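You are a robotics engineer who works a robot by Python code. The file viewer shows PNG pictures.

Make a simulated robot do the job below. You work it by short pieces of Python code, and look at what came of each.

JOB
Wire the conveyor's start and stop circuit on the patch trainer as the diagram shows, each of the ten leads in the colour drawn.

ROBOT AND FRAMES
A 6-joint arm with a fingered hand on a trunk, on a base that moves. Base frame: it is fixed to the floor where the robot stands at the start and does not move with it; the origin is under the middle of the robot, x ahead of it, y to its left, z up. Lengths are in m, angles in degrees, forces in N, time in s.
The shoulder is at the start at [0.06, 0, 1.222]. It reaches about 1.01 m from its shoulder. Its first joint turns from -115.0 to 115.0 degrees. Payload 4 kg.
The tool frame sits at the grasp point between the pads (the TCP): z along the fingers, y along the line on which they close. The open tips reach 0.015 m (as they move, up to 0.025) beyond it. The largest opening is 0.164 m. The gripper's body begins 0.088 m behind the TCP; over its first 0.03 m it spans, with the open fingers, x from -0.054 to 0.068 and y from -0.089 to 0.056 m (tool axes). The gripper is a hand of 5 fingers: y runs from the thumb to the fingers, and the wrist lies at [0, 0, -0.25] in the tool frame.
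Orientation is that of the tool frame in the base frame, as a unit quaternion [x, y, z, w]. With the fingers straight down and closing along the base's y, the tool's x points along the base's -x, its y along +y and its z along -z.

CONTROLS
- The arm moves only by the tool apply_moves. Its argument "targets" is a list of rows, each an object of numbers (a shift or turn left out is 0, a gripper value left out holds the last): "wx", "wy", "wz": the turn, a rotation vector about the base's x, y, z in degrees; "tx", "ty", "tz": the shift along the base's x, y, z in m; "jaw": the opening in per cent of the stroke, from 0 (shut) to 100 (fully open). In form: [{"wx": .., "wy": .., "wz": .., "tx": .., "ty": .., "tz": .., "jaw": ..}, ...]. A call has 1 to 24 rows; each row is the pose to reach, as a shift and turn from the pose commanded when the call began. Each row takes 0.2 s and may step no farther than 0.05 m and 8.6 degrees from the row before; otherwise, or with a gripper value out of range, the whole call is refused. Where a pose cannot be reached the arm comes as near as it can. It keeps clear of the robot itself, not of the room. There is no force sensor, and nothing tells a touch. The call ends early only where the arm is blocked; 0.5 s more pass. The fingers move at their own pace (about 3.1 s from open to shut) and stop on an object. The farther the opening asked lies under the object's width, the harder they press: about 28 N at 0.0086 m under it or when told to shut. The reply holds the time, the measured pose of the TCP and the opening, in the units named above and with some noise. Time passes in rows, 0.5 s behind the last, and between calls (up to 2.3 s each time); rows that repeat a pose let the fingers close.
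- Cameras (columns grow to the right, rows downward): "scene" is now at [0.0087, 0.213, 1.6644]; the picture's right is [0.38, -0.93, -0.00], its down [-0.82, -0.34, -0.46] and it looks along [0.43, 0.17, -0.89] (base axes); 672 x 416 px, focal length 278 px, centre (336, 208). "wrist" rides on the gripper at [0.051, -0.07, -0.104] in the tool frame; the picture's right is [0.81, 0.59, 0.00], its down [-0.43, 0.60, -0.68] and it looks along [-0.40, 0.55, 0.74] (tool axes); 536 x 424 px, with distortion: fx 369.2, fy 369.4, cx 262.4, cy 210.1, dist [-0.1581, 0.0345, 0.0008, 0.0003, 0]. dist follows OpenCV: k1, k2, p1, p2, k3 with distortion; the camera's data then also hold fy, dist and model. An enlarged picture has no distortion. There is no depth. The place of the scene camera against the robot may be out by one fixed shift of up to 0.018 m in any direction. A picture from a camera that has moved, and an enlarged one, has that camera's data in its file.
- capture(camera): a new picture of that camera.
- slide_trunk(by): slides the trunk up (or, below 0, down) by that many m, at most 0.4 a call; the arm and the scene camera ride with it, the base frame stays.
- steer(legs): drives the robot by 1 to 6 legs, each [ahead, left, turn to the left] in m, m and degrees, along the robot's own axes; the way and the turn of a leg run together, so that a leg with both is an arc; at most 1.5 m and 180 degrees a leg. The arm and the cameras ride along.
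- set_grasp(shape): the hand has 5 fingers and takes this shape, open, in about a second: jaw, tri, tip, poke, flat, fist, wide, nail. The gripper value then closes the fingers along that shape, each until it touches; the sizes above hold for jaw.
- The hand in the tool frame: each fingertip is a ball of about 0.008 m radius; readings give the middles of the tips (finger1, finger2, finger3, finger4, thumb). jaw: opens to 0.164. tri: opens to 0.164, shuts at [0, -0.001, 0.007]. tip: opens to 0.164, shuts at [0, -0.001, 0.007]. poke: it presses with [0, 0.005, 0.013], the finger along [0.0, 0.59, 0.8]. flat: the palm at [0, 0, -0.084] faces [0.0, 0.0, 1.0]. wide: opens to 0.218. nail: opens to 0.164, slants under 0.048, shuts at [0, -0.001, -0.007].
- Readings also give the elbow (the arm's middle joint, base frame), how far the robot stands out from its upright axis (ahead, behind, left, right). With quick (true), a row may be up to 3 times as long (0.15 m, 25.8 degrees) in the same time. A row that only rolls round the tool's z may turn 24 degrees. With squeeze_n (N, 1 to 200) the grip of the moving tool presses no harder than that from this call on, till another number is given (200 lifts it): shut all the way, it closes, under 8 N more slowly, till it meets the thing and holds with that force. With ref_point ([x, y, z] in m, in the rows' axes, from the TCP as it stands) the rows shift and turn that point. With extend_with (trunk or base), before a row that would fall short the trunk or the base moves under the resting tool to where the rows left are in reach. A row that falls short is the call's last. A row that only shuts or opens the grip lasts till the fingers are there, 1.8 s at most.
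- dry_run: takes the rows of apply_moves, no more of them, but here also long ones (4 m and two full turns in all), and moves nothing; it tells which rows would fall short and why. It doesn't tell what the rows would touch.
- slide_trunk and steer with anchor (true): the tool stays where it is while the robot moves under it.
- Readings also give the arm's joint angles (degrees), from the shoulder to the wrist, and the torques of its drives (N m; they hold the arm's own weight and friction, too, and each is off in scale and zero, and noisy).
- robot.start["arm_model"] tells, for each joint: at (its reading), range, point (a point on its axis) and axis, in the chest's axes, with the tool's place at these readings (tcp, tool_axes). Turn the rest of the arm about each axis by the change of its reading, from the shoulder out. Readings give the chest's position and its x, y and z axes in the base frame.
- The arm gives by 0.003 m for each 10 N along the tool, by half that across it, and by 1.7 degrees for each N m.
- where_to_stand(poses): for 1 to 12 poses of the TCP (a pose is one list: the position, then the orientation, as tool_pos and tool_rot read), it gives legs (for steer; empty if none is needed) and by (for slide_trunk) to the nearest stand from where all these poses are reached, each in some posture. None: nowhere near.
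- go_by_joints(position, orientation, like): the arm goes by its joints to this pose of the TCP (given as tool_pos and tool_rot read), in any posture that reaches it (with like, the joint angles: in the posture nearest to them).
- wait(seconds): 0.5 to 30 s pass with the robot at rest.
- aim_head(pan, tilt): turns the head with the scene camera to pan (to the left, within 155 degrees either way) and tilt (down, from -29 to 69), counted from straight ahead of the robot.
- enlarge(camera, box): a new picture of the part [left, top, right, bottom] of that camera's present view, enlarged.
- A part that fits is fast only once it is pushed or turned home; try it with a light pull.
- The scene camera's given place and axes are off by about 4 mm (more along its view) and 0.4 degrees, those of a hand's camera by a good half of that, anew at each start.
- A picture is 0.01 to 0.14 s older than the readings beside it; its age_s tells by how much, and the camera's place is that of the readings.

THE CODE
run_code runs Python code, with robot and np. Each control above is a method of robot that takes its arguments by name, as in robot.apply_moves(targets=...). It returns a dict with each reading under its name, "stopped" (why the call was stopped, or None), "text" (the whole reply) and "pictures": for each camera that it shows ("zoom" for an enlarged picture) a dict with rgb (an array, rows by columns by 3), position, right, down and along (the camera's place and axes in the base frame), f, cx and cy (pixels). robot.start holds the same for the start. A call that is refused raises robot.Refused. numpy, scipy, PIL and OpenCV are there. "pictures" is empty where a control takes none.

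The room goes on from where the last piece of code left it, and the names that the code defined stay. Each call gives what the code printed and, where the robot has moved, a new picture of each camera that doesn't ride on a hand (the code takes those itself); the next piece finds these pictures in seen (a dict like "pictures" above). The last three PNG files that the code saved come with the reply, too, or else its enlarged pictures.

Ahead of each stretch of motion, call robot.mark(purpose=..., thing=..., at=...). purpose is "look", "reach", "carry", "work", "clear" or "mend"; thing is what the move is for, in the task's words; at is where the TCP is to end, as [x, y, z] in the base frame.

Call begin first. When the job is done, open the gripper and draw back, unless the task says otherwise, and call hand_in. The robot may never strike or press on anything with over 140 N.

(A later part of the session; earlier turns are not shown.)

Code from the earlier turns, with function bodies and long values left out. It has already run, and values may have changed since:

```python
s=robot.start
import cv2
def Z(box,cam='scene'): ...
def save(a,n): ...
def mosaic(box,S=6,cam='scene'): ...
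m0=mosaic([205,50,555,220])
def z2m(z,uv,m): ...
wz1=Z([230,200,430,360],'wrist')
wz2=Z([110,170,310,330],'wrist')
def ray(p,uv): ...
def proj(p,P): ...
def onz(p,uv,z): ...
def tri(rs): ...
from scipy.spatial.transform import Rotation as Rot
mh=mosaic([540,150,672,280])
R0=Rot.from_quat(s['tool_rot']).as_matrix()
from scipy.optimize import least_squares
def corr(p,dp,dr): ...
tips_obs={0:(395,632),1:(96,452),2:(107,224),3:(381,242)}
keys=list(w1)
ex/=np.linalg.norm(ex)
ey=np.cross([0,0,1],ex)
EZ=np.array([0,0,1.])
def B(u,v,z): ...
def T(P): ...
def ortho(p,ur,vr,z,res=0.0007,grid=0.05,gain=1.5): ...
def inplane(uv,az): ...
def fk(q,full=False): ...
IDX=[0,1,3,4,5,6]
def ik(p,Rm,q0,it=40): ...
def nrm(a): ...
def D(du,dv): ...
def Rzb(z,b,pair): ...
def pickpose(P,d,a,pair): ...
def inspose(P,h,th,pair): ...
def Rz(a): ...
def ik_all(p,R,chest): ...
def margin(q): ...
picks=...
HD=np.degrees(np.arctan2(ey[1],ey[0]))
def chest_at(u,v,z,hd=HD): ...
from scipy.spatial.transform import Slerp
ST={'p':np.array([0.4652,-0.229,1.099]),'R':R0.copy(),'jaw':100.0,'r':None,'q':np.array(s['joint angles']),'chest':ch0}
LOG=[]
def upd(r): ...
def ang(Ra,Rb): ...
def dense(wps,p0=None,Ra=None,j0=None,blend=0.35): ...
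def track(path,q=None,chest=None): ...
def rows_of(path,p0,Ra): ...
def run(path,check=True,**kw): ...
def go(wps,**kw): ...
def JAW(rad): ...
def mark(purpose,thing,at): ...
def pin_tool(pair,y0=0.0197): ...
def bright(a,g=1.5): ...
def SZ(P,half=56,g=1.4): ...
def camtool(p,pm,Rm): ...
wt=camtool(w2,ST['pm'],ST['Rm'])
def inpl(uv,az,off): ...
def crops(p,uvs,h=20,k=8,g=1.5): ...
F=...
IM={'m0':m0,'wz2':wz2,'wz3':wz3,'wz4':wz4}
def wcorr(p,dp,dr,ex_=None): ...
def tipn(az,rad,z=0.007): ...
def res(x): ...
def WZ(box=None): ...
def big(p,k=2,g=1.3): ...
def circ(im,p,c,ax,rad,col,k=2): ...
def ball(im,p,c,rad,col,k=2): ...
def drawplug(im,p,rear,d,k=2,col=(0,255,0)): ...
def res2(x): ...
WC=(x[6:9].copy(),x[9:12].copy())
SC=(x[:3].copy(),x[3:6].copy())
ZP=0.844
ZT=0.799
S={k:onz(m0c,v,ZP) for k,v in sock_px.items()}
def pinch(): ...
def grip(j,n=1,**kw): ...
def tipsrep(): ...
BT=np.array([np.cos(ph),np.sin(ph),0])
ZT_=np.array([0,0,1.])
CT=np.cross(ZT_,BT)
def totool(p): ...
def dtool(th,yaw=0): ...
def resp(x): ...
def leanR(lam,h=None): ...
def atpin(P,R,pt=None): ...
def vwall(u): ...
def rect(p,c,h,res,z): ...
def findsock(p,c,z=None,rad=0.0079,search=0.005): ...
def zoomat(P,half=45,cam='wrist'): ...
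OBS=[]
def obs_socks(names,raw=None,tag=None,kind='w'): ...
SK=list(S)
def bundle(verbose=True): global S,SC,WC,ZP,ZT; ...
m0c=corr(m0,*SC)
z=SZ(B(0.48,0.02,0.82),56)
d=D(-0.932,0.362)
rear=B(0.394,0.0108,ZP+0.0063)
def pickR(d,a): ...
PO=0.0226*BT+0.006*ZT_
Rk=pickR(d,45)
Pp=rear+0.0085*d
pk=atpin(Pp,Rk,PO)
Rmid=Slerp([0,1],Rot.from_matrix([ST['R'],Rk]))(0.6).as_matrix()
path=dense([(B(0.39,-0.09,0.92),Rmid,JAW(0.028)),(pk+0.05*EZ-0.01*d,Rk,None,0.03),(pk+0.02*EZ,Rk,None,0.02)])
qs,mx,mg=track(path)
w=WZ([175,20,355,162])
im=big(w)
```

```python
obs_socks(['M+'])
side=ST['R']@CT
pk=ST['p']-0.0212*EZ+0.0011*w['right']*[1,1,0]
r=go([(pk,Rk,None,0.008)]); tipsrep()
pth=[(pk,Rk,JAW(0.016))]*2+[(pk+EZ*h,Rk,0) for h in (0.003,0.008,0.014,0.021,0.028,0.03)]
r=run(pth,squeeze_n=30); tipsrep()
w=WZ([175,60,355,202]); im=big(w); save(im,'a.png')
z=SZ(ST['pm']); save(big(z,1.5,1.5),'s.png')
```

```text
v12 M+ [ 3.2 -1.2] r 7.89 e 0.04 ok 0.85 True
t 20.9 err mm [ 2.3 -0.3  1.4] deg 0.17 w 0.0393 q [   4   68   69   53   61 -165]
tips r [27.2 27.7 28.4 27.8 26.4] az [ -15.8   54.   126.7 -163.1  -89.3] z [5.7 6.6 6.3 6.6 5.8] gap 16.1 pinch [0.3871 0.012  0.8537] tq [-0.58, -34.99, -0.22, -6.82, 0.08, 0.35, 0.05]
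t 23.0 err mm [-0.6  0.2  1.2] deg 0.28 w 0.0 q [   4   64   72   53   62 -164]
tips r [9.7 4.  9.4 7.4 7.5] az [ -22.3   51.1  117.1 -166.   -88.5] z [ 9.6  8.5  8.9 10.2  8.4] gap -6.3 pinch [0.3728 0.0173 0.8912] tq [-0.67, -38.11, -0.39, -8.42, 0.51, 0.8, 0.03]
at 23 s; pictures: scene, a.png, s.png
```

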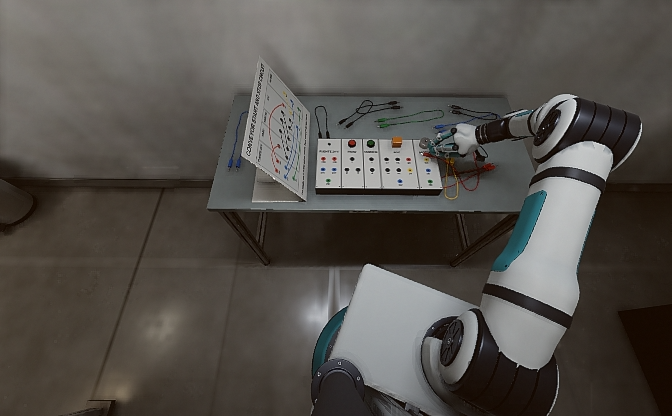

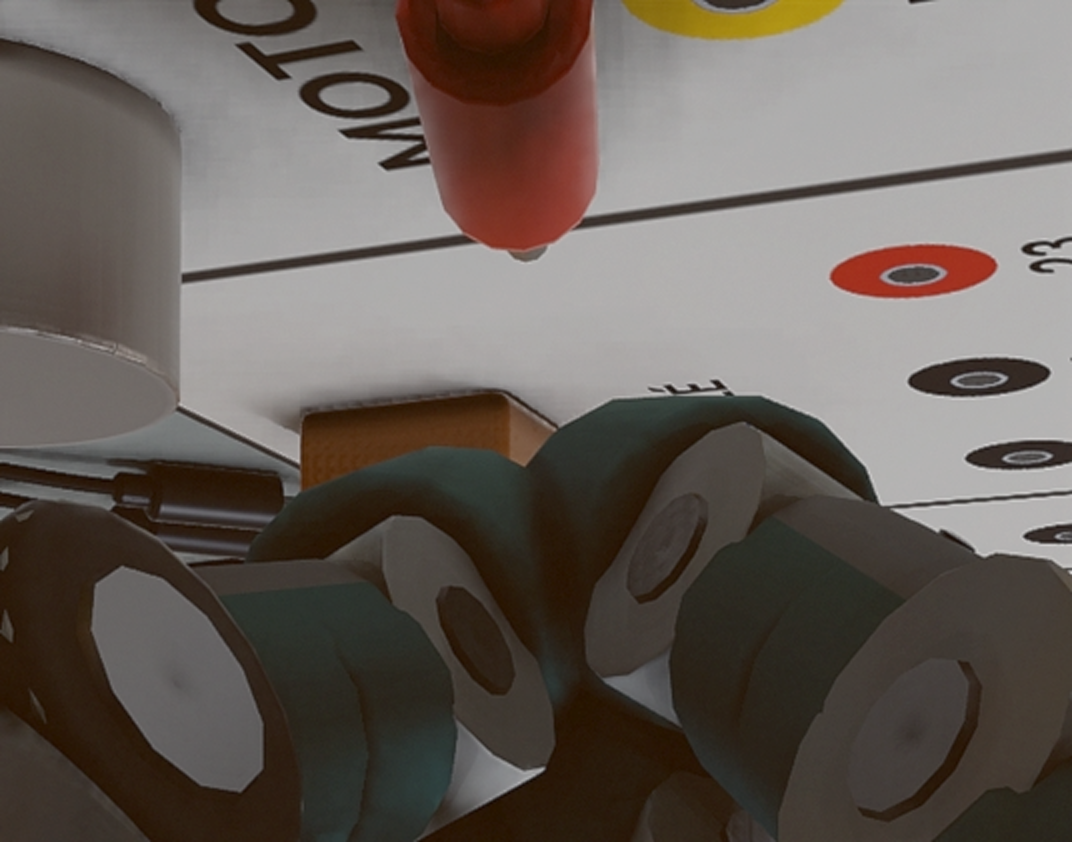

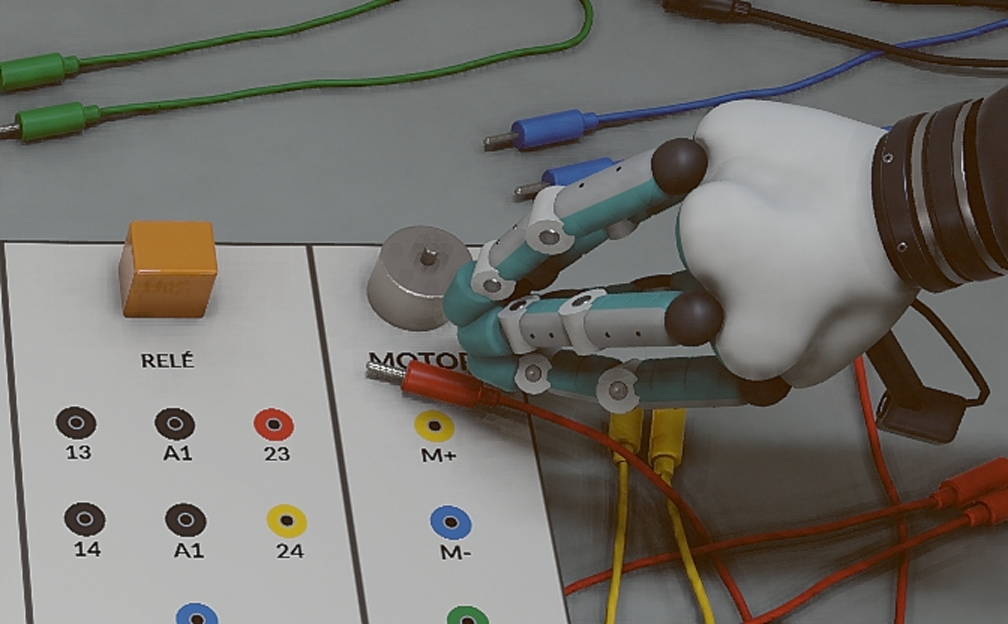

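```python
def vplane(p,uv,v):
    o,d_=ray(p,uv); t=(v-T(o)[1])/(d_@ey); return T(o+t*d_)
rb=[T(onz(m0c,uv,ZP)) for uv in((1121,585),(1178,585))]; print('relay base',rb,'top',vplane(m0c,(1124,553),rb[0][1]))
zt=vplane(m0c,(1124,553),rb[0][1])[2]; print('relay top back',T(onz(m0c,(1125,521),zt)),T(onz(m0c,(1179,522),zt)))
mb=T(onz(m0c,(1317,593),ZP)); print('motor front',mb,vplane(m0c,(1322,570),mb[1]),'shaft',vplane(m0c,(1324,541),mb[1]+0.02))
pb=T(onz(m0c,(882,586),ZP)); print('paro front',pb,vplane(m0c,(882,555),pb[1]+0.015))
z=SZ(B(0.44,0.03,0.82),56)
save(ortho(z,(0.30,0.44),(-0.02,0.08),ZP+0.0063,res=0.00015,grid=0.01),'a.png')
```

```text
relay base [array([0.2417, 0.0612, 0.8437]), array([0.2772, 0.0617, 0.8437])] top [0.2382 0.0612 0.8734]
relay top back [0.2408 0.0864 0.8734] [0.2738 0.0861 0.8734]
motor front [0.3628 0.0567 0.8437] [0.3598 0.0567 0.8653] shaft [0.3627 0.0767 0.8685]
paro front [0.093  0.0583 0.8437] [0.0926 0.0733 0.855 ]
at 23 s; pictures: a.png
```

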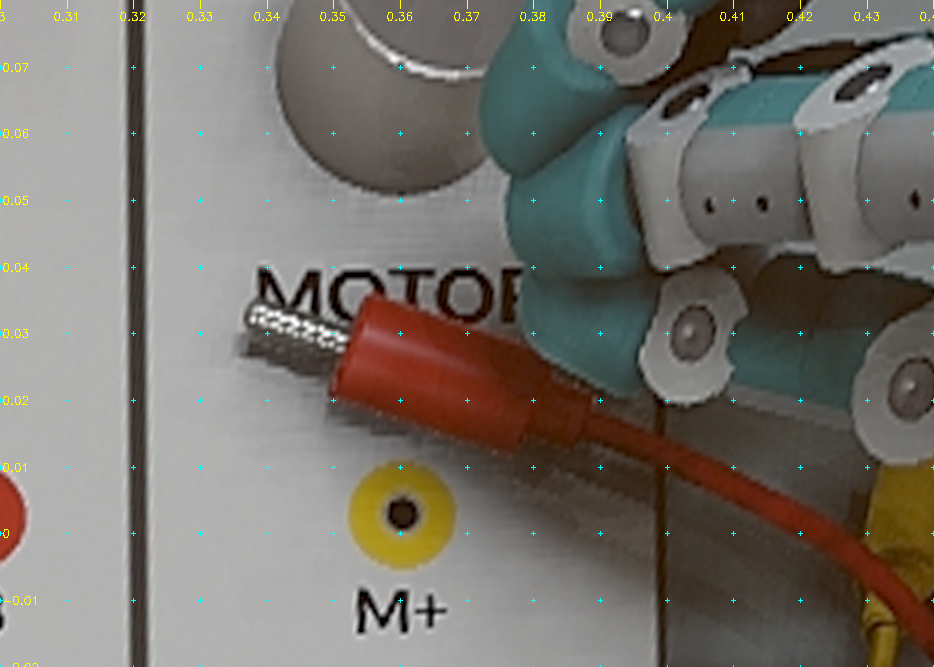

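```python
def hand_spheres(p,R,rad):
    o=[]
    for az in(-18,54,126,198,270):
        pts=[(0.044,-0.085,0.011),(0.059,-0.041,0.012),(rad+(0.010 if az==270 else 0.017),-0.011,0.010),(rad,0.007,0.009)]
        for a,b in zip(pts[:-1],pts[1:]):
            for t in(0,0.33,0.67): c=np.array(a)*(1-t)+np.array(b)*t; o.append((tipn(az,c[0],c[1]),c[2],'f%d'%az))
        o.append((tipn(az,rad),0.009,'tip%d'%az)); o.append((tipn(az,0.036,-0.105),0.022,'palm'))
    for z_ in(-0.13,-0.17,-0.21,-0.25): o.append((np.array([0,0,z_]),0.045,'wrist'))
    o.append((0.088*BT-0.112*ZT_,0.019,'cam')); o.append((0.075*BT-0.14*ZT_,0.018,'cam'))
    return np.array([T(p+R@c) for c,_,_ in o]),np.array([r_ for _,r_,_ in o]),[n for _,_,n in o]
def dbox(P,lo,hi): q=np.maximum(np.array(lo)-P,P-np.array(hi)); return np.linalg.norm(np.maximum(q,0),axis=1)+np.minimum(q.max(1),0)
def dcyl(P,c,r_,z0,z1): q=np.c_[np.hypot(P[:,0]-c[0],P[:,1]-c[1])-r_,np.maximum(z0-P[:,2],P[:,2]-z1)]; return np.linalg.norm(np.maximum(q,0),axis=1)+np.minimum(q.max(1),0)
PLUGGED=[]
CB=np.array([-0.072,0.80]); CTOP=np.array([-0.226,1.056])
def dcard(P):
    a=CTOP-CB; q=P[:,[0,2]]-CB; t=np.clip(q@a/(a@a),0,1); d2=np.linalg.norm(q-t[:,None]*a,axis=1)
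    return np.hypot(d2,np.maximum(0,np.maximum(-0.148-P[:,1],P[:,1]-0.275)))-0.004
def obst(P):
    o={'bench':dbox(P,(-0.42,-0.18,0.74),(0.785,0.385,ZT)),'box':dbox(P,(-0.037,-0.118,ZT),(0.402,0.101,ZP)),'relay':dbox(P,(0.24,0.061,ZP),(0.277,0.088,ZP+0.031)),
       'motor':dcyl(P,(0.3625,0.0757),0.019,ZP,ZP+0.023),'shaft':dcyl(P,(0.3625,0.0757),0.003,ZP,ZP+0.033),'paro':dcyl(P,(0.093,0.074),0.016,ZP,ZP+0.015),'marcha':dcyl(P,(0.163,0.074),0.016,ZP,ZP+0.015),
       'wall':0.39-P[:,1],'card':dcard(P)}
    for k in PLUGGED: o['plug '+k]=dcyl(P,T(S[k])[:2],0.0065,ZP,ZP+0.038)
    return o
def clear(p,R,rad,skip=(),n=3):
    P,rr,nm=hand_spheres(p,R,rad); o=[]
    for k,dd in obst(P).items():
        if k in skip: continue
        c=dd-rr; i=np.argmin(c); o.append((round(float(c[i]),4),k,nm[i]))
    return sorted(o)[:n]
def pathclear(path,skip=()):
    return sorted([(clear(p,R,(j/100*0.164+0.016)/2 if j>8 else 0.017,skip,1)[0],i) for i,(p,R,j) in enumerate(path)])[:2]
for uv,uvb in (((217,632),(608,905)),((326,33),(630,385))):
    b_=T(onz(m0c,uvb,ZT)); print('card',b_,vplane(m0c,uv,b_[1]))
print([T(onz(m0c,uv,ZT)) for uv in((12,950),(2066,968),(178,275),(1812,288))])
z=SZ(B(0.55,0.03,0.81),56)
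save(ortho(z,(0.40,0.68),(-0.14,0.18),ZT+0.0063,res=0.0004,grid=0.02),'a.png')
```

```text
card [-0.069  -0.1456  0.7985] [-0.2231 -0.1456  1.0536]
card [-0.0801  0.2724  0.7985] [-0.2307  0.2724  1.0601]
[array([-0.4145, -0.1806,  0.7985]), array([ 0.7785, -0.1747,  0.7985]), array([-0.4191,  0.3776,  0.7985]), array([0.7792, 0.3814, 0.7985])]
at 23 s; pictures: a.png
```

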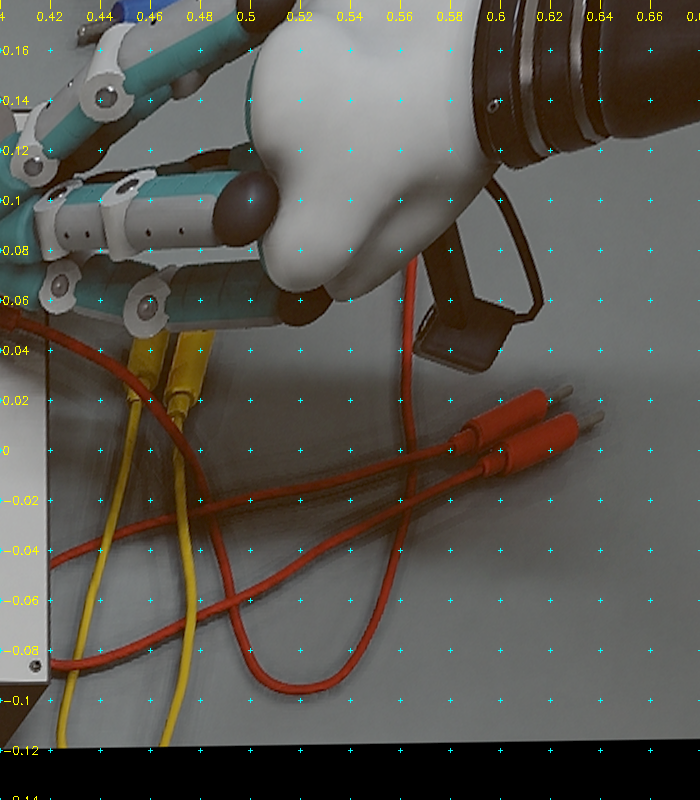

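```python
z=SZ(B(0.50,-0.045,0.80),30); save(big(z,2,1.6),'a.png')
save(np.vstack([crops(wz2,[(385/2,265/2),(368/2,310/2),(590/2,270/2),(520/2,325/2)],h=18),crops(wz2,[(735/2,270/2),(655/2,345/2),(890/2,283/2),(775/2,358/2)],h=18),crops(m0,[(925,350),(975,380),(1000,335),(915,372)],h=18),crops(m0,[(1630,405),(1745,385),(1700,390),(1660,395)],h=18)]),'b.png')
```

```text
at 23 s; pictures: a.png, b.png
```

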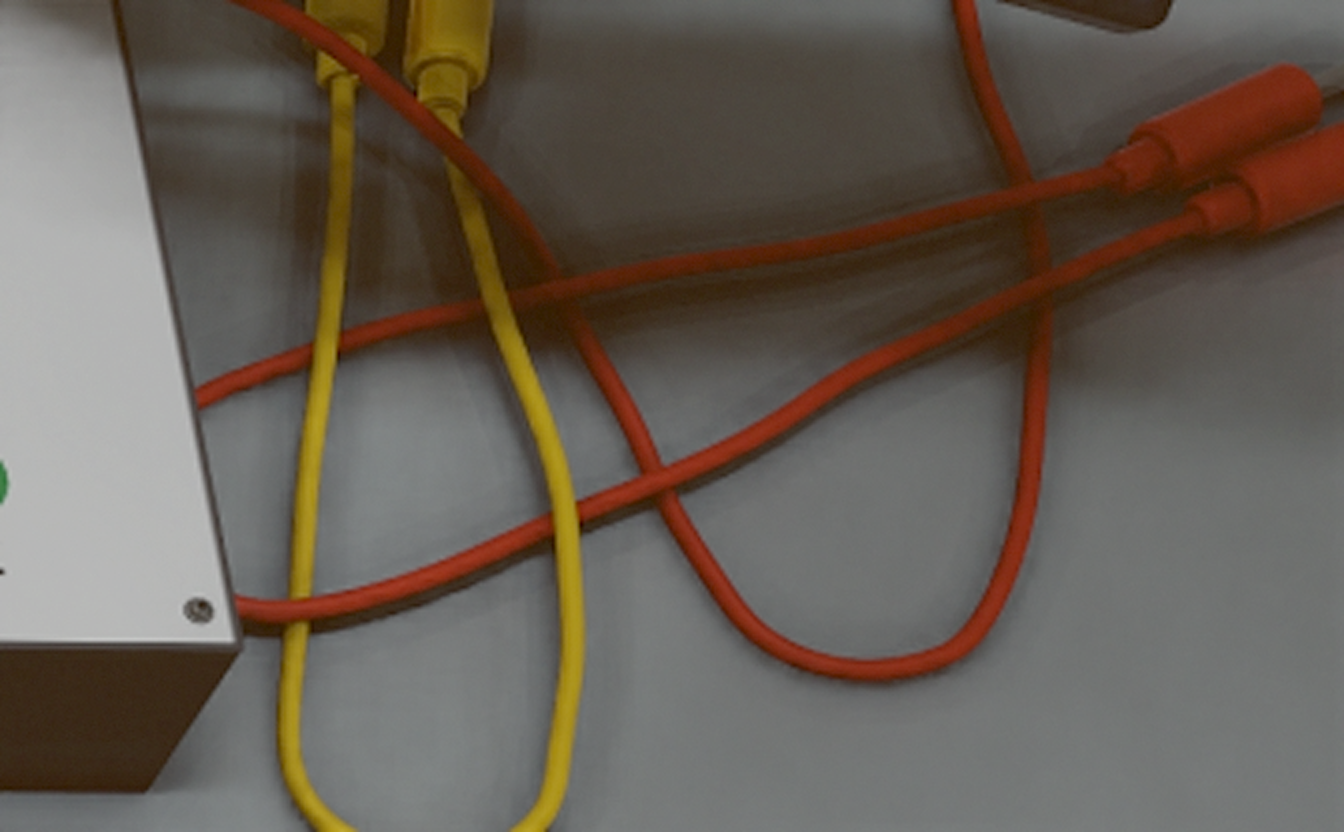

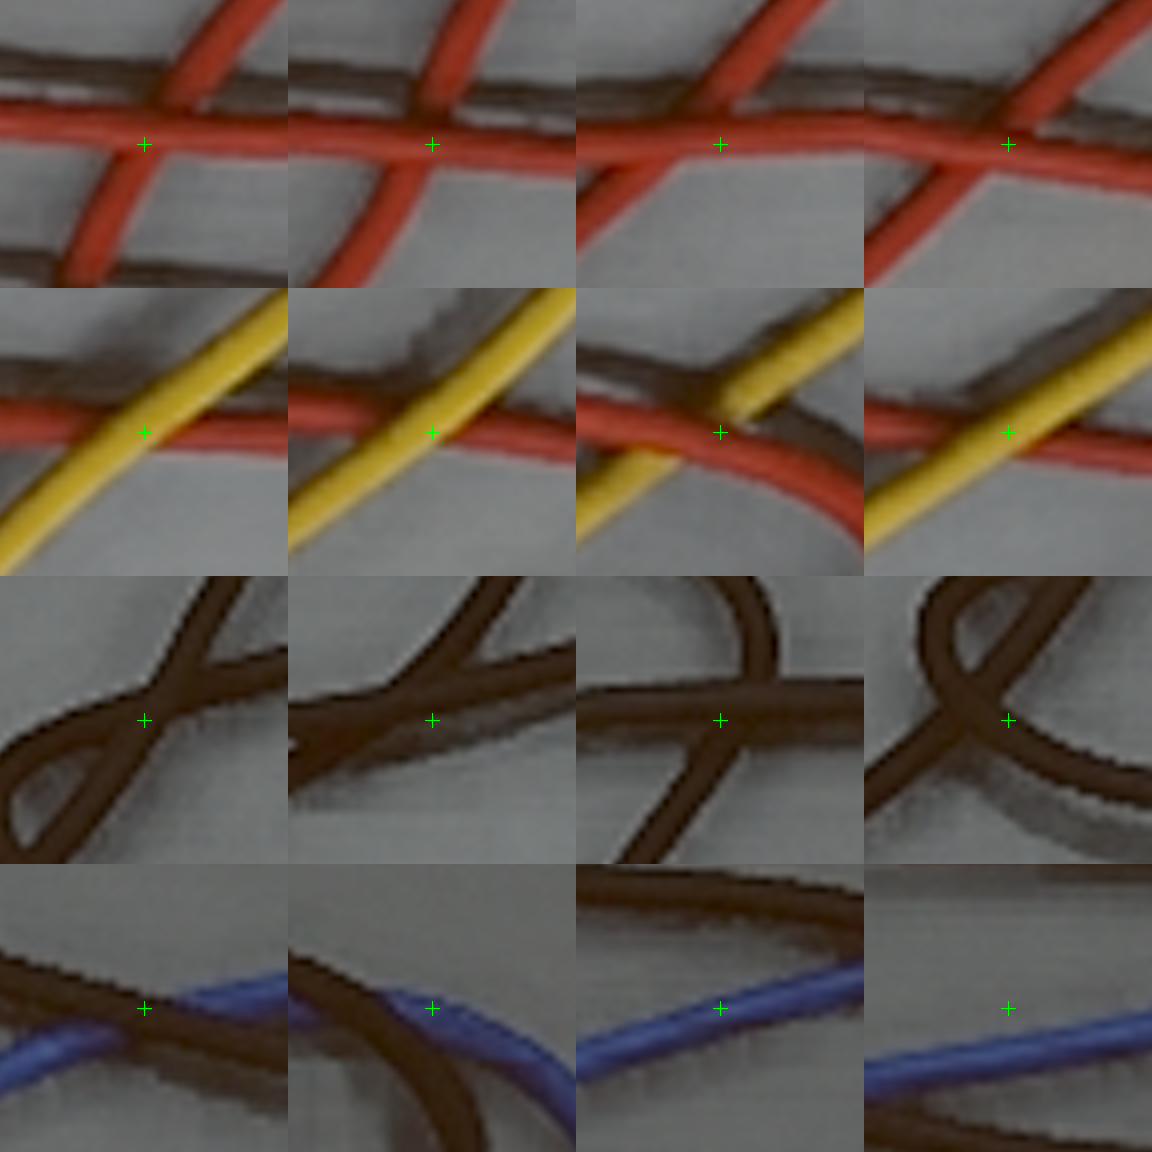

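```python
CB=np.array([-0.072,0.80]); 
rear=B(0.3797,0.0190,ZP+0.0063); d=D(-0.951,0.308)
for a in(20,25,30,35):
    for dy in(0,8,15):
        dd=Rz(dy)@d; Rk=pickR(dd,a); Pp=rear+0.006*d; Pp[2]=ZP+0.009; pk=atpin(Pp,Rk,PO)
        print(a,dy,clear(pk,Rk,0.027,skip=('box',),n=2),[np.round(q[IDX]).astype(int).tolist() for q in ik_all(pk,Rk,ST['chest'])][0])
```

```text
20 0 [(-0.0075, 'motor', 'f198'), (-0.0042, 'shaft', 'f198')] [-6, 63, 70, 27, 49, -142]
20 8 [(-0.0053, 'motor', 'f198'), (0.0005, 'shaft', 'f198')] [-6, 64, 67, 25, 53, -148]
20 15 [(-0.0007, 'motor', 'f198'), (0.0062, 'shaft', 'f198')] [-6, 66, 65, 24, 57, -153]
25 0 [(-0.005, 'motor', 'f198'), (-0.0021, 'shaft', 'f198')] [-4, 64, 70, 33, 51, -148]
25 8 [(-0.0041, 'motor', 'f198'), (0.0007, 'shaft', 'f198')] [-4, 65, 66, 30, 56, -153]
25 15 [(-0.0005, 'motor', 'f198'), (0.0053, 'shaft', 'f198')] [-4, 67, 62, 28, 60, -157]
30 0 [(-0.005, 'motor', 'tip198'), (0.0004, 'shaft', 'f198')] [-2, 65, 69, 38, 54, -153]
30 8 [(-0.0022, 'motor', 'f198'), (0.0015, 'shaft', 'f198')] [-2, 67, 64, 35, 59, -157]
30 15 [(0.0002, 'motor', 'f198'), (0.0049, 'shaft', 'f198')] [-2, 69, 60, 32, 64, -160]
35 0 [(-0.004, 'motor', 'tip198'), (0.0019, 'shaft', 'f198')] [0, 66, 68, 43, 57, -157]
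35 8 [(-0.0006, 'motor', 'tip198'), (0.0029, 'shaft', 'f198')] [-1, 69, 62, 39, 63, -160]
35 15 [(0.0014, 'motor', 'f198'), (0.005, 'shaft', 'f198')] [-1, 71, 57, 36, 68, -163]
at 23 s; pictures: none, as the robot has not moved
```

```python
Rk=pickR(Rz(13)@d,30); Pp=rear+0.006*d; Pp[2]=ZP+0.0075; PO27=0.0218*BT+0.006*ZT_; pk=atpin(Pp,Rk,PO27)
mark('mend','red lead, first plug',pk)
path=dense([(pk+0.035*EZ,Rk,JAW(0.027),0.008),(pk+0.022*EZ,Rk,None,0.008)])
print(len(path),pathclear(path),clear(pk,Rk,0.027))
r=run(path); tipsrep()
w=WZ([175,20,355,162]); im=big(w); drawplug(im,w,rear,d); save(im,'a.png')
```

```text
9 [((0.0136, 'motor', 'tip270'), 8), ((0.0167, 'motor', 'tip270'), 7)] [(-0.0024, 'box', 'tip-18'), (-0.0022, 'motor', 'f198'), (0.0024, 'shaft', 'f198')]
t 25.2 err mm [ 0.1 -1.7  1.8] deg 0.30 w 0.0374 q [  -2   66   63   33   64 -159]
tips r [26.5 26.4 25.9 26.4 27.3] az [ -17.5   53.2  127.3 -161.7  -89.4] z [5.5 7.  6.2 6.4 7.2] gap 15.6 pinch [0.3738 0.0192 0.8746] tq [-0.43, -40.28, -0.42, -8.83, 0.45, 0.29, 0.02]
at 25 s; pictures: scene, a.png
```

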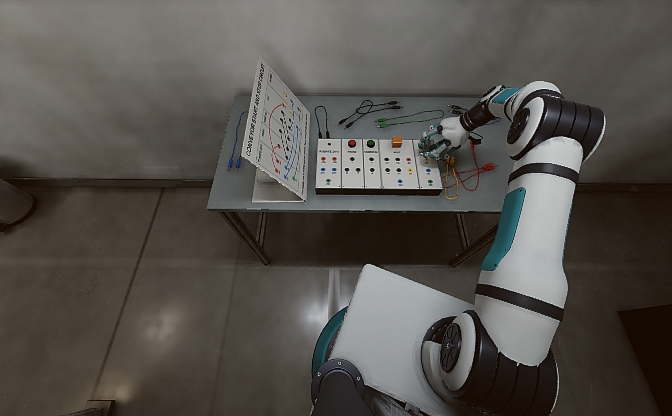

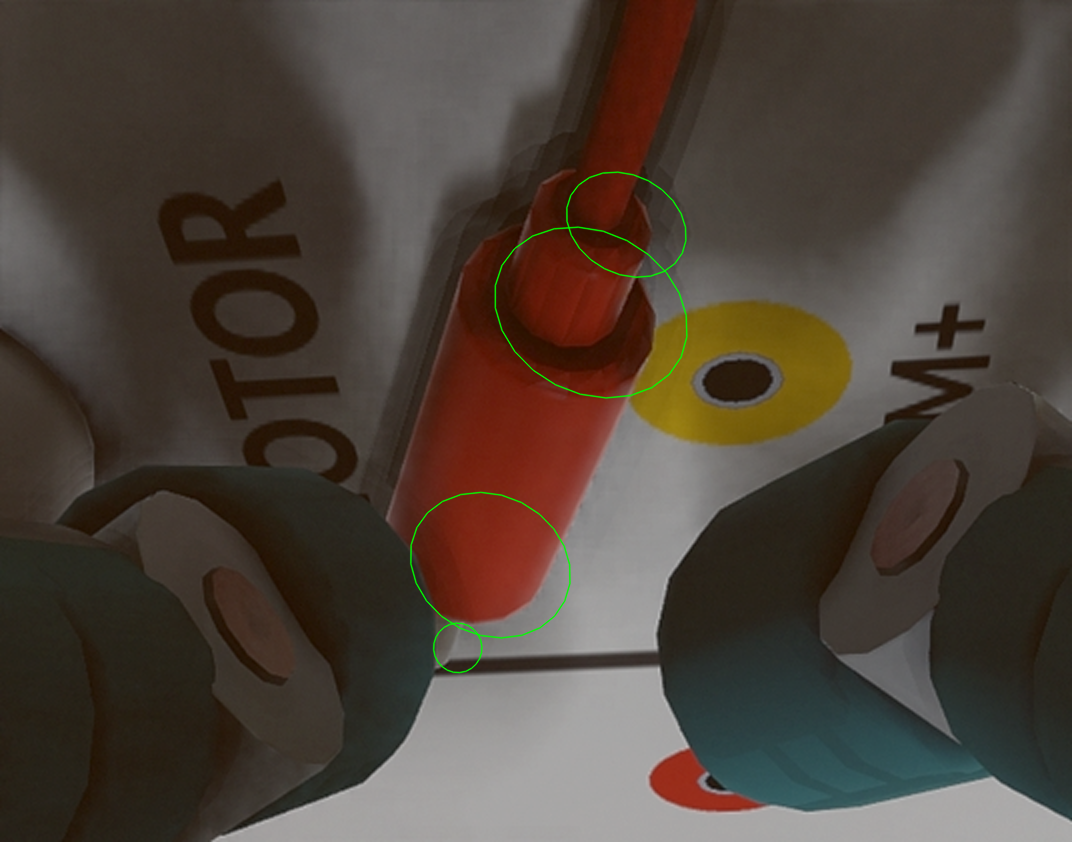

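```python
obs_socks(['M+'])
pk2=pk-0.001*EZ
r=go([(pk2,Rk,None,0.008)]); tipsrep()
r=run([(pk2-0.0005*EZ,Rk,0)]*3,squeeze_n=7); tipsrep()
w=WZ([175,60,355,202]); im1=big(w,1)
r=go([(pk2+0.03*EZ,Rk,0,0.008)]); tipsrep()
w=WZ([175,60,355,202]); im2=big(w,1); save(np.hstack([im1,im2]),'a.png')
z=SZ(ST['pm'],40); save(big(z,1.5,1.5),'s.png')
```

```text
v15 M+ [1.1 1.9] r 8.07 e 0.03 ok 0.83 True
t 26.2 err mm [1.2 0.2 3.5] deg 0.38 w 0.038 q [  -2   68   62   34   62 -160]
tips r [26.5 26.8 26.5 27.8 25. ] az [ -17.5   53.6  128.7 -164.6  -90. ] z [5.5 6.5 6.9 5.7 6. ] gap 14.5 pinch [0.3744 0.0206 0.8544] tq [-1.55, -33.86, -0.31, -6.57, -0.04, 0.12, 0.08]
t 27.3 err mm [ 1.  -0.1  2.3] deg 0.30 w 0.0228 q [  -2   68   62   34   62 -160]
tips r [22.  13.3 14.5 13.6 21.3] az [ -12.3   49.9  128.8 -163.3  -88.7] z [7.  7.2 7.4 7.2 5.3] gap 10.8 pinch [0.3706 0.0199 0.8542] tq [-0.97, -35.44, -0.08, -7.5, 0.1, 0.09, 0.03]
t 28.6 err mm [ 0.1 -1.   1.4] deg 0.30 w 0.0043 q [  -2   65   64   33   64 -159]
tips r [13.8  7.8  9.8  6.8 16. ] az [ -21.2   39.8  127.6 -140.9  -88.9] z [ 7.7 11.4 12.7 10.4  6.8] gap 0.8 pinch [0.3653 0.0214 0.8852] tq [-0.63, -39.05, -0.37, -9.29, 0.34, 0.53, 0.04]
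at 29 s; pictures: scene, a.png, s.png
```

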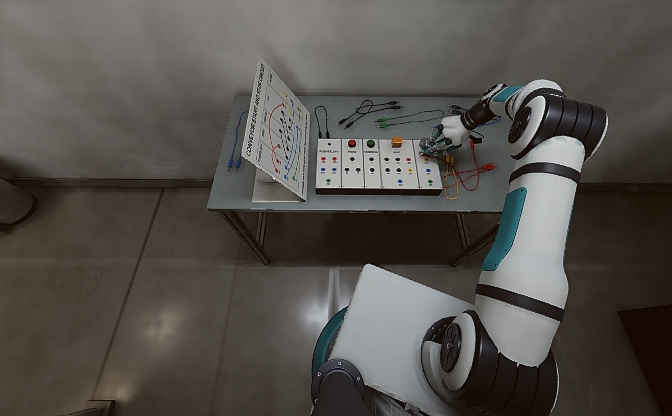

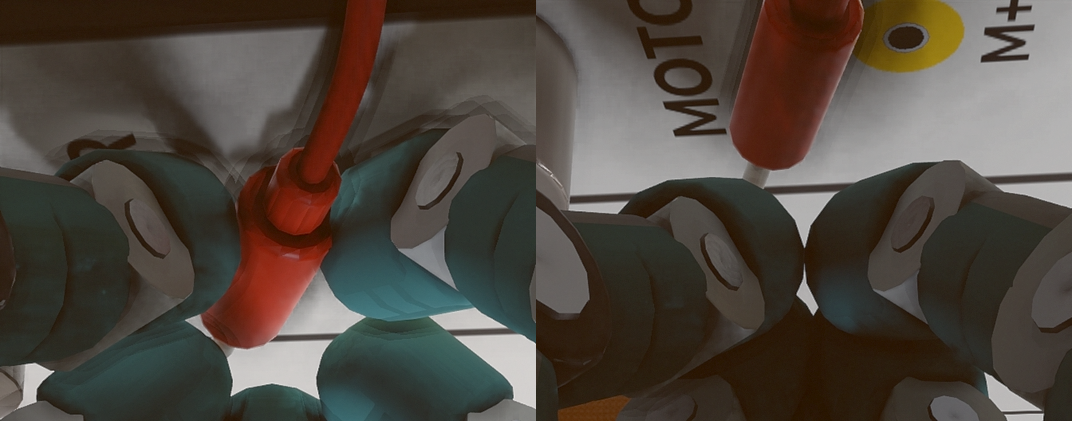

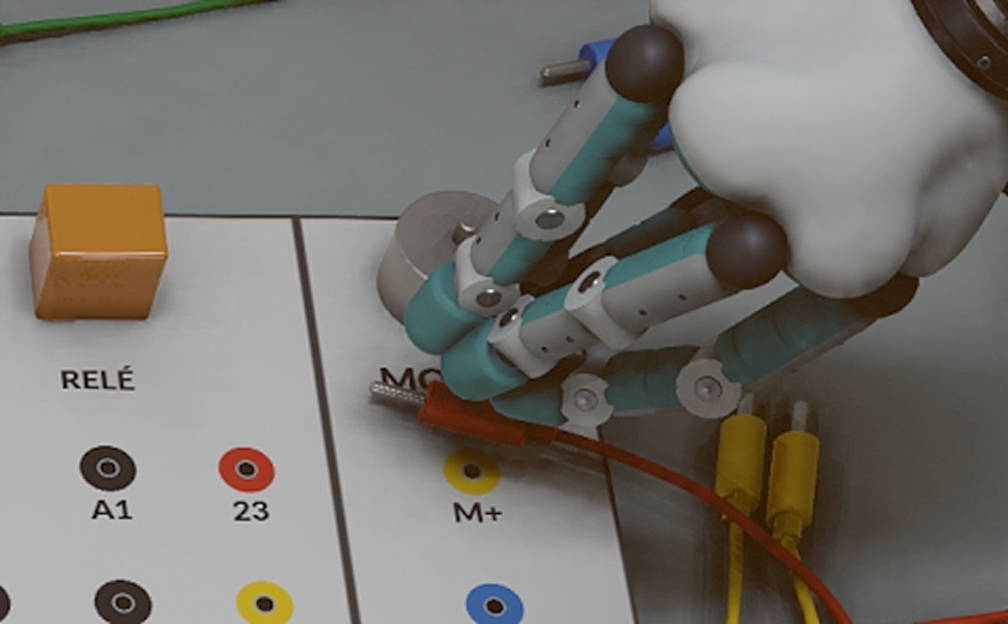

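```python
SHAPE='tri'
def hand_spheres(p,R,rad):
    o=[]
    for az in(-18,54,126,198,270):
        if SHAPE!='jaw' and az in(-18,198): pts=[(0.044,-0.085,0.011),(0.081,-0.054,0.012),(0.103,-0.027,0.010),(0.118,-0.010,0.009)]
        else: pts=[(0.044,-0.085,0.011),(0.058,-0.041,0.012),(rad+(0.011 if az==270 else 0.017),-0.011,0.010),(rad,0.007,0.008)]
        for a,b in zip(pts[:-1],pts[1:]):
            for t in(0,0.33,0.67): c=np.array(a)*(1-t)+np.array(b)*t; o.append((tipn(az,c[0],c[1]),c[2],'f%d'%az))
        o.append((tipn(az,pts[-1][0],pts[-1][1]),pts[-1][2],'tip%d'%az)); o.append((tipn(az,0.036,-0.105),0.022,'palm'))
    for z_ in(-0.13,-0.17,-0.21,-0.25): o.append((np.array([0,0,z_]),0.045,'wrist'))
    o.append((0.088*BT-0.112*ZT_,0.019,'cam')); o.append((0.075*BT-0.14*ZT_,0.018,'cam'))
    return np.array([T(p+R@c) for c,_,_ in o]),np.array([r_ for _,r_,_ in o]),[n for _,_,n in o]
def vertR(xd,lam=0,roll=0):
    """tool x along xd, fingers down; lam: +x side lowered"""
    z=-EZ; R=np.c_[xd,np.cross(z,xd),z]
    return R@Rot.from_euler('y',-lam,degrees=True).as_matrix()@Rot.from_euler('x',roll,degrees=True).as_matrix()
print(vertR(ey,30)[:,0])
def qq(p,R,st): return [np.round(q[IDX]).astype(int).tolist() for q in ik_all(p,R,st)][:1]
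for st in [chest_at(0.31,-0.495,1.22)]:
    for k,(u,v,du,dv) in picks.items():
        for sg in(1,-1):
            R=vertR(sg*D(du,dv)); p=B(u,v+0.01,ZT+0.015); print(k,sg,qq(p,R,st),clear(p,R,0.02,skip=('bench',),n=1))
    for n,xd,u,v in(('RF',-ex,0.43,-0.106),('FL',ey,-0.027,-0.147)):
        for lam in(30,0): 
            R=vertR(xd,lam); p=B(u,v,ZP+0.011)-R@np.array([0,0,0.008]); print(n,lam,qq(p,R,st),clear(p,R,0.017))
# base disc height
o,d_=ray(corr(s['pictures']['scene'],*SC),(313,368))
for zz in(0.1,0.2,0.3,0.4,0.5): P=o+d_*(zz-o[2])/d_[2]; print(zz,np.hypot(*P[:2]))
```

```text
[ 0.8054  0.3184 -0.5   ]
red2 1 [[34, 54, 97, 0, 29, 123]] [(0.0814, 'box', 'tip198')]
red2 -1 [[34, 54, 97, 0, 29, -57]] [(0.1099, 'box', 'tip-18')]
red1 1 [[23, 59, 85, 0, 36, 71]] [(0.0689, 'box', 'f270')]
red1 -1 [[23, 59, 85, 0, 36, -109]] [(0.0765, 'box', 'f54')]
yel 1 [[21, 50, 105, 0, 24, 80]] [(0.0208, 'box', 'tip198')]
yel -1 [[21, 50, 105, 0, 24, -99]] [(0.0248, 'box', 'f54')]
green 1 [[-6, 67, 69, 0, 44, -7]] [(0.0396, 'box', 'tip-18')]
green -1 [[-6, 67, 69, 0, 44, 173]] [(0.0447, 'box', 'f126')]
blueR 1 [[15, 65, 73, 0, 42, -29]] [(0.0067, 'box', 'tip-18')]
blueR -1 [[15, 65, 73, 0, 42, 151]] [(0.0421, 'box', 'f126')]
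blackR 1 [] [(0.0414, 'wall', 'f54')]
blackR -1 [] [(0.0326, 'wall', 'tip198')]
blackB 1 [[-2, 91, 20, 0, 68, 173]] [(-0.0132, 'wall', 'cam')]
blackB -1 [[-2, 91, 20, 0, 69, -7]] [(0.0205, 'wall', 'f126')]
blackA 1 [[-18, 71, 59, 0, 50, -26]] [(-0.0044, 'box', 'tip-18')]
blackA -1 [[-18, 71, 59, 0, 49, 154]] [(0.0407, 'box', 'f126')]
blackL 1 [[-27, 69, 65, 0, 46, -68]] [(-0.0292, 'box', 'tip-18')]
blackL -1 [[-27, 69, 65, 0, 46, 112]] [(-0.0292, 'box', 'tip198')]
blueL 1 [] [(0.0712, 'card', 'wrist')]
blueL -1 [] [(0.0712, 'card', 'wrist')]
RF 30 [[-2, 38, 136, -78, 31, 77]] [(0.0063, 'box', 'f54'), (0.0066, 'bench', 'tip-18'), (0.1052, 'motor', 'f54')]
RF 0 [[20, 32, 135, 0, 13, -20]] [(0.0136, 'box', 'tip54'), (0.0492, 'bench', 'tip54'), (0.1134, 'motor', 'f54')]
FL 30 [[-39, 52, 98, 22, 56, 112]] [(0.0016, 'card', 'tip-18'), (0.0066, 'bench', 'tip-18'), (0.0068, 'box', 'f54')]
FL 0 [[-49, 39, 118, 0, 23, 139]] [(0.0145, 'box', 'tip54'), (0.0263, 'card', 'f270'), (0.0492, 'bench', 'tip54')]
0.1 0.30465714452780446
0.2 0.29745308465743664
0.3 0.29032481172287267
0.4 0.2832780469802194
0.5 0.2763190264336532
at 29 s; pictures: none, as the robot has not moved
```

```python
mark('mend','red lead, first plug',B(0.565,0.115,ZT+0.015))
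Ra=vertR(D(-0.5,-0.87))
path=dense([(ST['p']+0.05*EZ,Slerp([0,1],Rot.from_matrix([ST['R'],Ra]))(0.25).as_matrix(),20),(B(0.50,0.02,1.0),Ra,60)])
qs,mx,mg=track(path); print(len(path),mx,mg,np.round(qs[-1]))
r=run(path,squeeze_n=7)
th=np.radians(HD+0.2); dp=Rz(0.2)@(B(0.31,-0.495,0)-np.array([0.0004,-0.0021,0]))
V=np.array([[np.sin(th)/th,-(1-np.cos(th))/th],[(1-np.cos(th))/th,np.sin(th)/th]]); al=np.linalg.solve(V,dp[:2]); print(al)
r=robot.steer(legs=[[float(al[0]),float(al[1]),float(np.degrees(th))]],anchor=True); upd(r); print(r['text']); print(T(ST['chest'][0]),T(ST['pm']))
```

```text
9 8.993254551896854 16.947203812176852 [ -1.  55.   0.  61.   0.  64. -81.]
t 30.9 err mm [ 0.2 -0.1  1.3] deg 0.17 w 0.054 q [ -1  54  62   0  63 -80]
[ 0.2033 -0.034 ]
clock: 35.9
tool_pos: [0.7508, 0.0164, 1.0002]
tool_rot: [0.07, 0.998, 0.001, 0.001]
gripper_width: 0.0975
shape: jaw
fingertips: [[0.054, -0.0178, 0.0064], [0.0339, 0.0462, 0.0057], [-0.0332, 0.0459, 0.0062], [-0.0541, -0.017, 0.0057], [-0.0002, -0.057, 0.0066]]
joint angles: [23.4, 25.7, 0.0, 111.7, 0.2, 42.4, -83.7]
joint torques: [-1.01, -25.19, -0.24, -8.29, -0.25, 0.07, 0.1]
elbow: [0.4475, 0.0237, 1.527]
trunk travel left (down, up): [-0.75, 0.24]
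robot x, y, heading: [0.2045, 0.0036, 21.9]
stands out: [0.595, 0.347, 0.308, 0.308]
chest position: [0.2046, 0.0073, 1.2206]
chest axes: [[0.9282, 0.372, -0.0012], [-0.372, 0.9282, -0.0002], [0.0011, 0.0006, 1.0]]
head pan, tilt: [22.2, 62.6]
[ 0.305  -0.4937  1.2206] [0.4974 0.0176 1.0002]
at 36 s; pictures: scene
```

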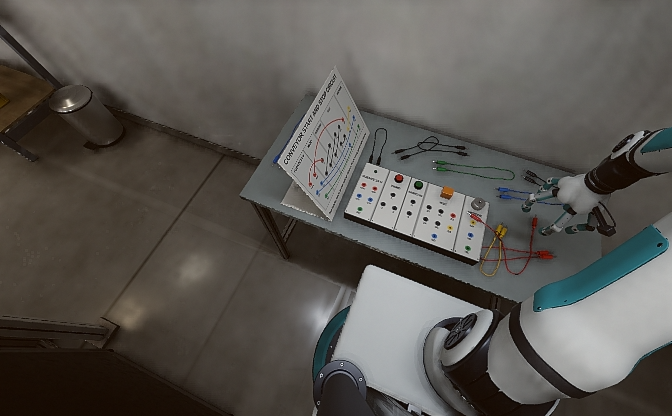

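```python
def sync(): ST['p']=ST['pm'].copy(); ST['R']=ST['Rm'].copy()
sync()
upd(robot.aim_head(pan=0,tilt=60))
upd(robot.set_grasp(shape='tri')); ST['jaw']=100; tipsrep(); print(T(ST['pm']))
def register(m,names=None):
    """fit the scene camera's error on the sockets in view"""
    global SC
    for it in range(2):
        pc=corr(m,*SC); ob=[]
        for k in (names or [k for k in S if k not in PLUGGED]):
            uv=proj(pc,S[k])
            if not(20<uv[0]<m['rgb'].shape[1]-20 and 20<uv[1]<m['rgb'].shape[0]-20): continue
            P,rad,e,ok=findsock(pc,S[k],search=0.007 if it==0 else 0.002)
            if e<0.00015 and ok>0.8 and abs(rad-0.008)<0.0004: ob.append((k,proj(pc,P)))
        s0=np.r_[SC[0],SC[1]]
        f=lambda x:np.r_[(x[:3]-s0[:3])/0.005,(x[3:]-s0[3:])/np.radians(0.25),np.concatenate([(proj(corr(m,x[:3],x[3:]),S[k])-uv)/0.3 for k,uv in ob])]
        so=least_squares(f,s0,x_scale=0.001); SC=(so.x[:3],so.x[3:])
    print('reg',len(ob),SC[0],np.degrees(SC[1]),'rms px %.2f'%(0.3*np.std(so.fun[6:])))
p0=robot.capture(camera='scene')['pictures']['scene']
print(proj(p0,np.array([B(-0.42,-0.18,ZT),B(0.78,-0.18,ZT),B(0.78,0.38,ZT),B(-0.42,0.38,ZT)])))
```

```text
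tips r [112.8  89.2  88.2 113.5  89.4] az [ -18.1   54.4  125.9 -162.1  -90.4] z [-5.6  7.4  6.9 -7.2  7.2] gap 105.4 pinch [ 0.5249 -0.0592  0.999 ] tq [-0.69, -26.42, -0.08, -8.18, -0.15, -0.06, 0.05]
[0.4972 0.0179 1.    ]
[[169.7381 261.1077]
 [540.0687 262.4646]
 [492.3504 134.9981]
 [209.4495 134.1899]]
at 38 s; pictures: scene
```

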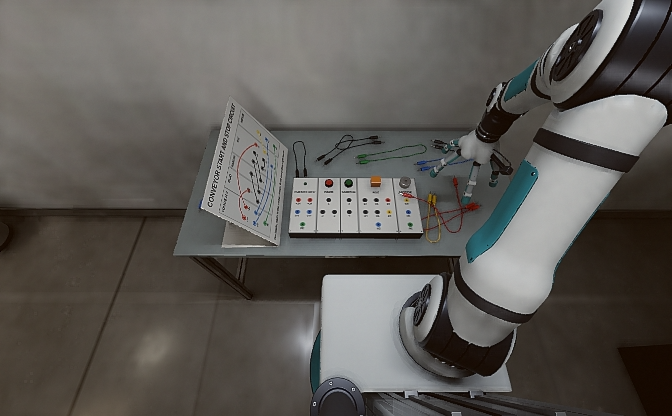

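```python
SC0=SC
m1=mosaic([165,115,545,270])
SC=(Rz(21.9+0.2)@SC0[0]*0+SC0[0],SC0[1]); 
pc=corr(m1,*SC); print([np.round(1000*(T(findsock(pc,S[k],search=0.007)[0])-T(S[k]))[:2],1) for k in('+24L','PEL','23','PER')])
register(m1); m1c=corr(m1,*SC)
save(ortho(m1c,(-0.45,0.8),(-0.2,0.42),ZT+0.0063),'map.png')
```

```text
[array([ 0.3, -0.1]), array([ 0.3, -0.2]), array([0.6, 0.1]), array([0.7, 0. ])]
reg 20 [-0.0156 -0.0078 -0.0003] [-0.0288  0.1189  0.2069] rms px 0.05
at 38 s; pictures: map.png
```

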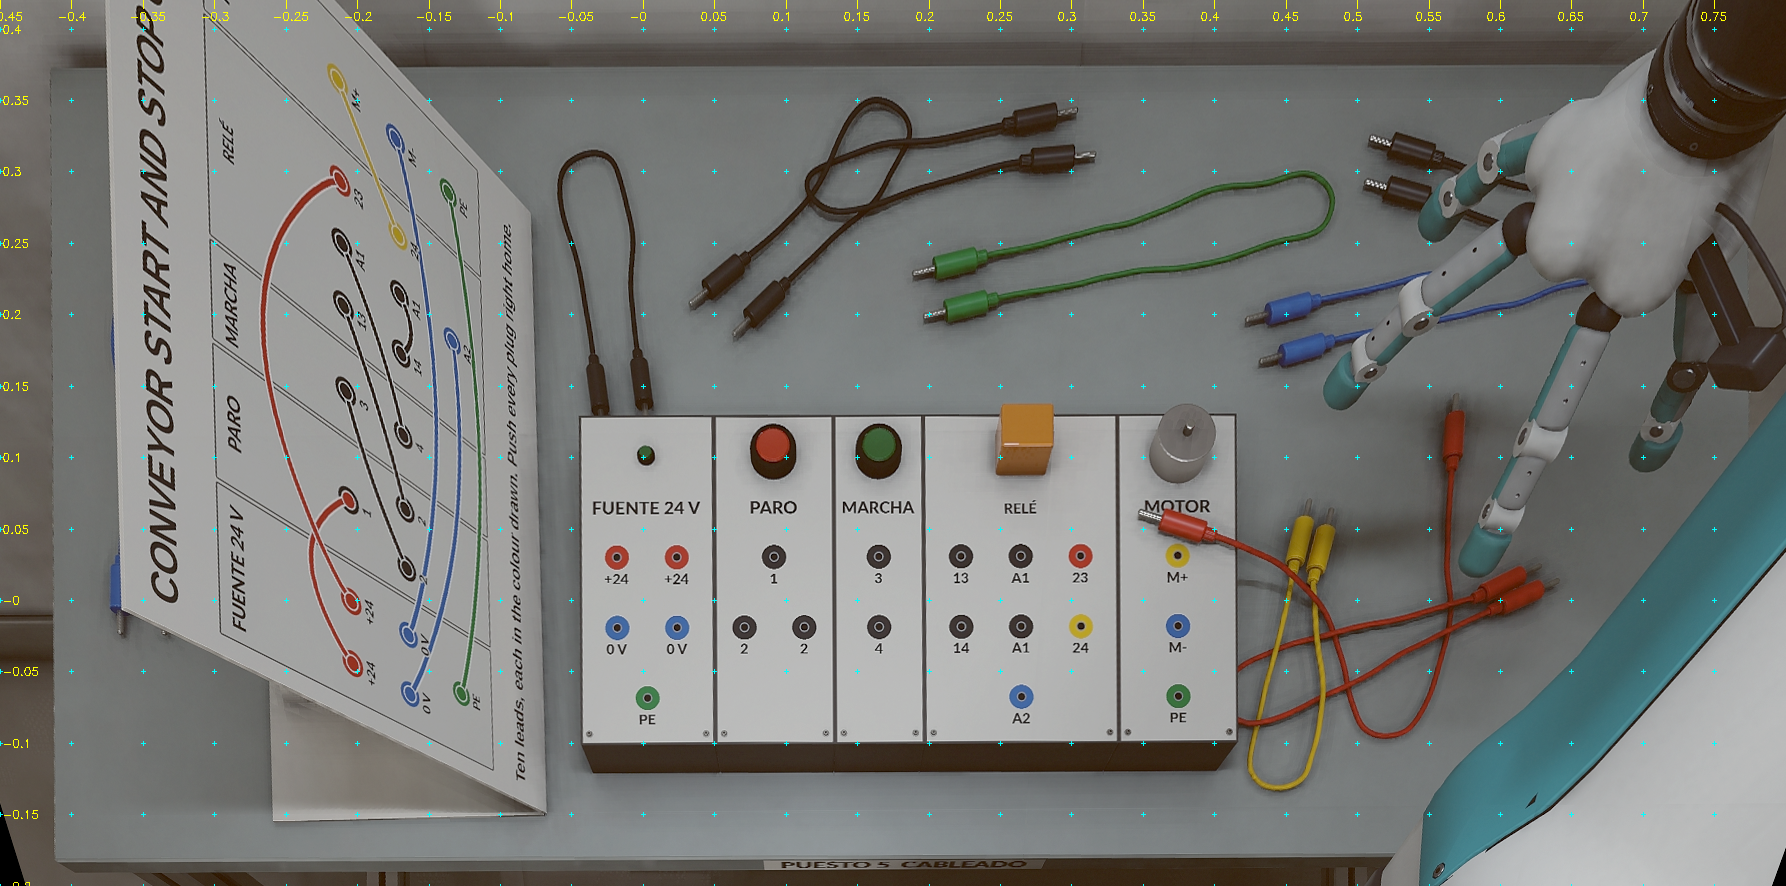

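```python
from scipy.ndimage import map_coordinates as mc
RB,LB,LP=0.0063,0.0295,0.016
def outline(p,c,d,parts=('barrel','pin','relief')):
    """silhouette points (3D) and their outward 3D normals; c = barrel centre"""
    vw=nrm(c-p['position']); n=nrm(np.cross(d,vw)); m=np.cross(n,d); sg=np.sign(vw@d) or 1; P=[];N=[]
    for s_ in(1,-1):
        for t in np.linspace(-0.0125,0.0135,10): P.append(c+t*d+s_*RB*n);N.append(s_*n)
        if 'pin' in parts:
            t0=LB/2+(0.001+RB*abs(vw@d)/max(0.2,np.sqrt(1-(vw@d)**2)) if sg>0 else 0.002)
            if t0<LB/2+LP-0.003:
                for t in np.linspace(t0,LB/2+LP-0.0025,4): P.append(c+t*d+s_*0.002*n);N.append(s_*n)
    mm=m*np.sign(m@vw)*1.0
    # rim arcs that lie on the outline
    ax=nrm(d-(d@vw)*vw)
    for end in(1,-1):
        e=mm if (mm@ax)*end>0 else -mm
        for a in np.radians([-62,-48,-35,35,48,62] if end>0 else [-66,-54,54,66]):
            q=np.cos(a)*e+np.sin(a)*n; P.append(c+end*(LB/2-(0.0005 if end<0 else 0))*d+RB*q); N.append(nrm(end*ax*np.cos(a)/max(0.15,abs(vw@d))+np.sin(a)*n))
    if 'pin' in parts:
        for a in np.radians([-40,0,40]): q=np.cos(a)*ax+np.sin(a)*n; P.append(c+(LB/2+LP-0.002)*d+0.002*q);N.append(q)
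    return np.array(P),np.array(N)
def edges(p,img,P,N,rng):
    ts=np.linspace(-rng,rng,41); out=[];W=[]
    for a,n in zip(P,N):
        uv=proj(p,a+ts[:,None]*n)
        if uv.min()<1 or uv[:,0].max()>img.shape[1]-2 or uv[:,1].max()>img.shape[0]-2: out.append(uv[20]);W.append(0);continue
        pr=np.stack([mc(img[...,k],[uv[:,1],uv[:,0]],order=1) for k in range(3)],1); g=np.linalg.norm(np.gradient(pr,axis=0),axis=1)*np.exp(-0.5*(ts/rng)**2)
        i=np.argmax(g[1:-1])+1; out.append(uv[i]); W.append(g[i])
    W=np.array(W); return np.array(out),np.clip(W/max(1e-6,np.percentile(W,60)),0,1)
def fitplug(views,x0,pose,sig,rngs=(0.003,0.002,0.001,0.0007),parts=('barrel','pin')):
    x0=np.array(x0,float); x=x0.copy(); imgs=[cv2.GaussianBlur(np.sqrt(p['rgb'].astype(np.float32)),(0,0),0.8) for p in views]
    for rng in rngs:
        c,d=pose(x); ob=[]
        for p,im in zip(views,imgs):
            P,N=outline(p,c,d,parts); uv,W=edges(p,im,P,N,rng); n2=proj(p,P+0.0005*N)-proj(p,P); k=np.linalg.norm(n2,axis=1)/0.0005; ob.append((uv,W,n2/np.linalg.norm(n2,axis=1)[:,None],k))
        def f(y):
            c,d=pose(y); r=[]
            for p,(uv,W,n2,k) in zip(views,ob):
                P,_=outline(p,c,d,parts)
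                r.append((((proj(p,P)-uv)*n2).sum(1)/k*W/0.0002) if len(P)==len(uv) else np.full(len(uv),5.))
            return np.r_[np.concatenate(r),(y-x0)/sig]
        so=least_squares(f,x,x_scale=np.array(sig)*0.3,loss='cauchy',f_scale=max(1,rng/0.001)); x=so.x
    return x,np.median(np.abs(so.fun[:-len(x)]))*0.2
def lying(z): return lambda x:(B(x[0],x[1],z),np.cos(np.radians(x[2]))*ex+np.sin(np.radians(x[2]))*ey)
def drawc(im,p,c,d,k=2): drawplug(im,p,c-LB/2*d,d,k)
zb=SZ(B(0.568,0.114,ZT),30)
xb,e=fitplug([zb],[0.568,0.114,87],lying(ZT+RB),[0.004,0.004,8]); print(xb,e)
c,d=lying(ZT+RB)(xb); im=big(zb,1.5); drawc(im,zb,c,d,1.5); save(im,'s.png')
GP=np.array([0,-0.0018,0.007])
Rk=vertR(d); pk=np.array([c[0],c[1],ZT+0.007])-Rk@GP
mark('mend','red lead, first plug',pk)
path=dense([(pk+0.10*EZ,Rk,JAW(0.021)),(pk+0.03*EZ,Rk,None,0.025)])
qs,mx,mg=track(path); print(len(path),mx,mg,np.round(qs[-1]),pathclear(path))
r=run(path); tipsrep()
w=WZ([130,20,400,233]); im=big(w); drawc(im,w,c,d); save(im,'a.png')
```

```text
[ 0.567   0.1137 86.3588] 0.07059480426616947
23 7.529399370682739 36.165310022315005 [26. 58.  0. 82.  0. 40. 68.] [((0.029, 'bench', 'tip54'), 22), ((0.0535, 'bench', 'tip54'), 21)]
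t 43.9 err mm [-0.4  0.2  0.8] deg 0.20 w 0.0272 q [26 57 83  0 40 68]
tips r [118.7  21.1  21.2 114.5  20.8] az [ -18.    55.   128.5 -162.   -92.2] z [-11.3   5.7   7.2  -7.5   6.8] gap 100.2 pinch [0.5431 0.1714 0.8456] tq [-0.74, -37.19, -0.27, -7.19, -0.09, -0.09, 0.05]
at 44 s; pictures: scene, s.png, a.png
```

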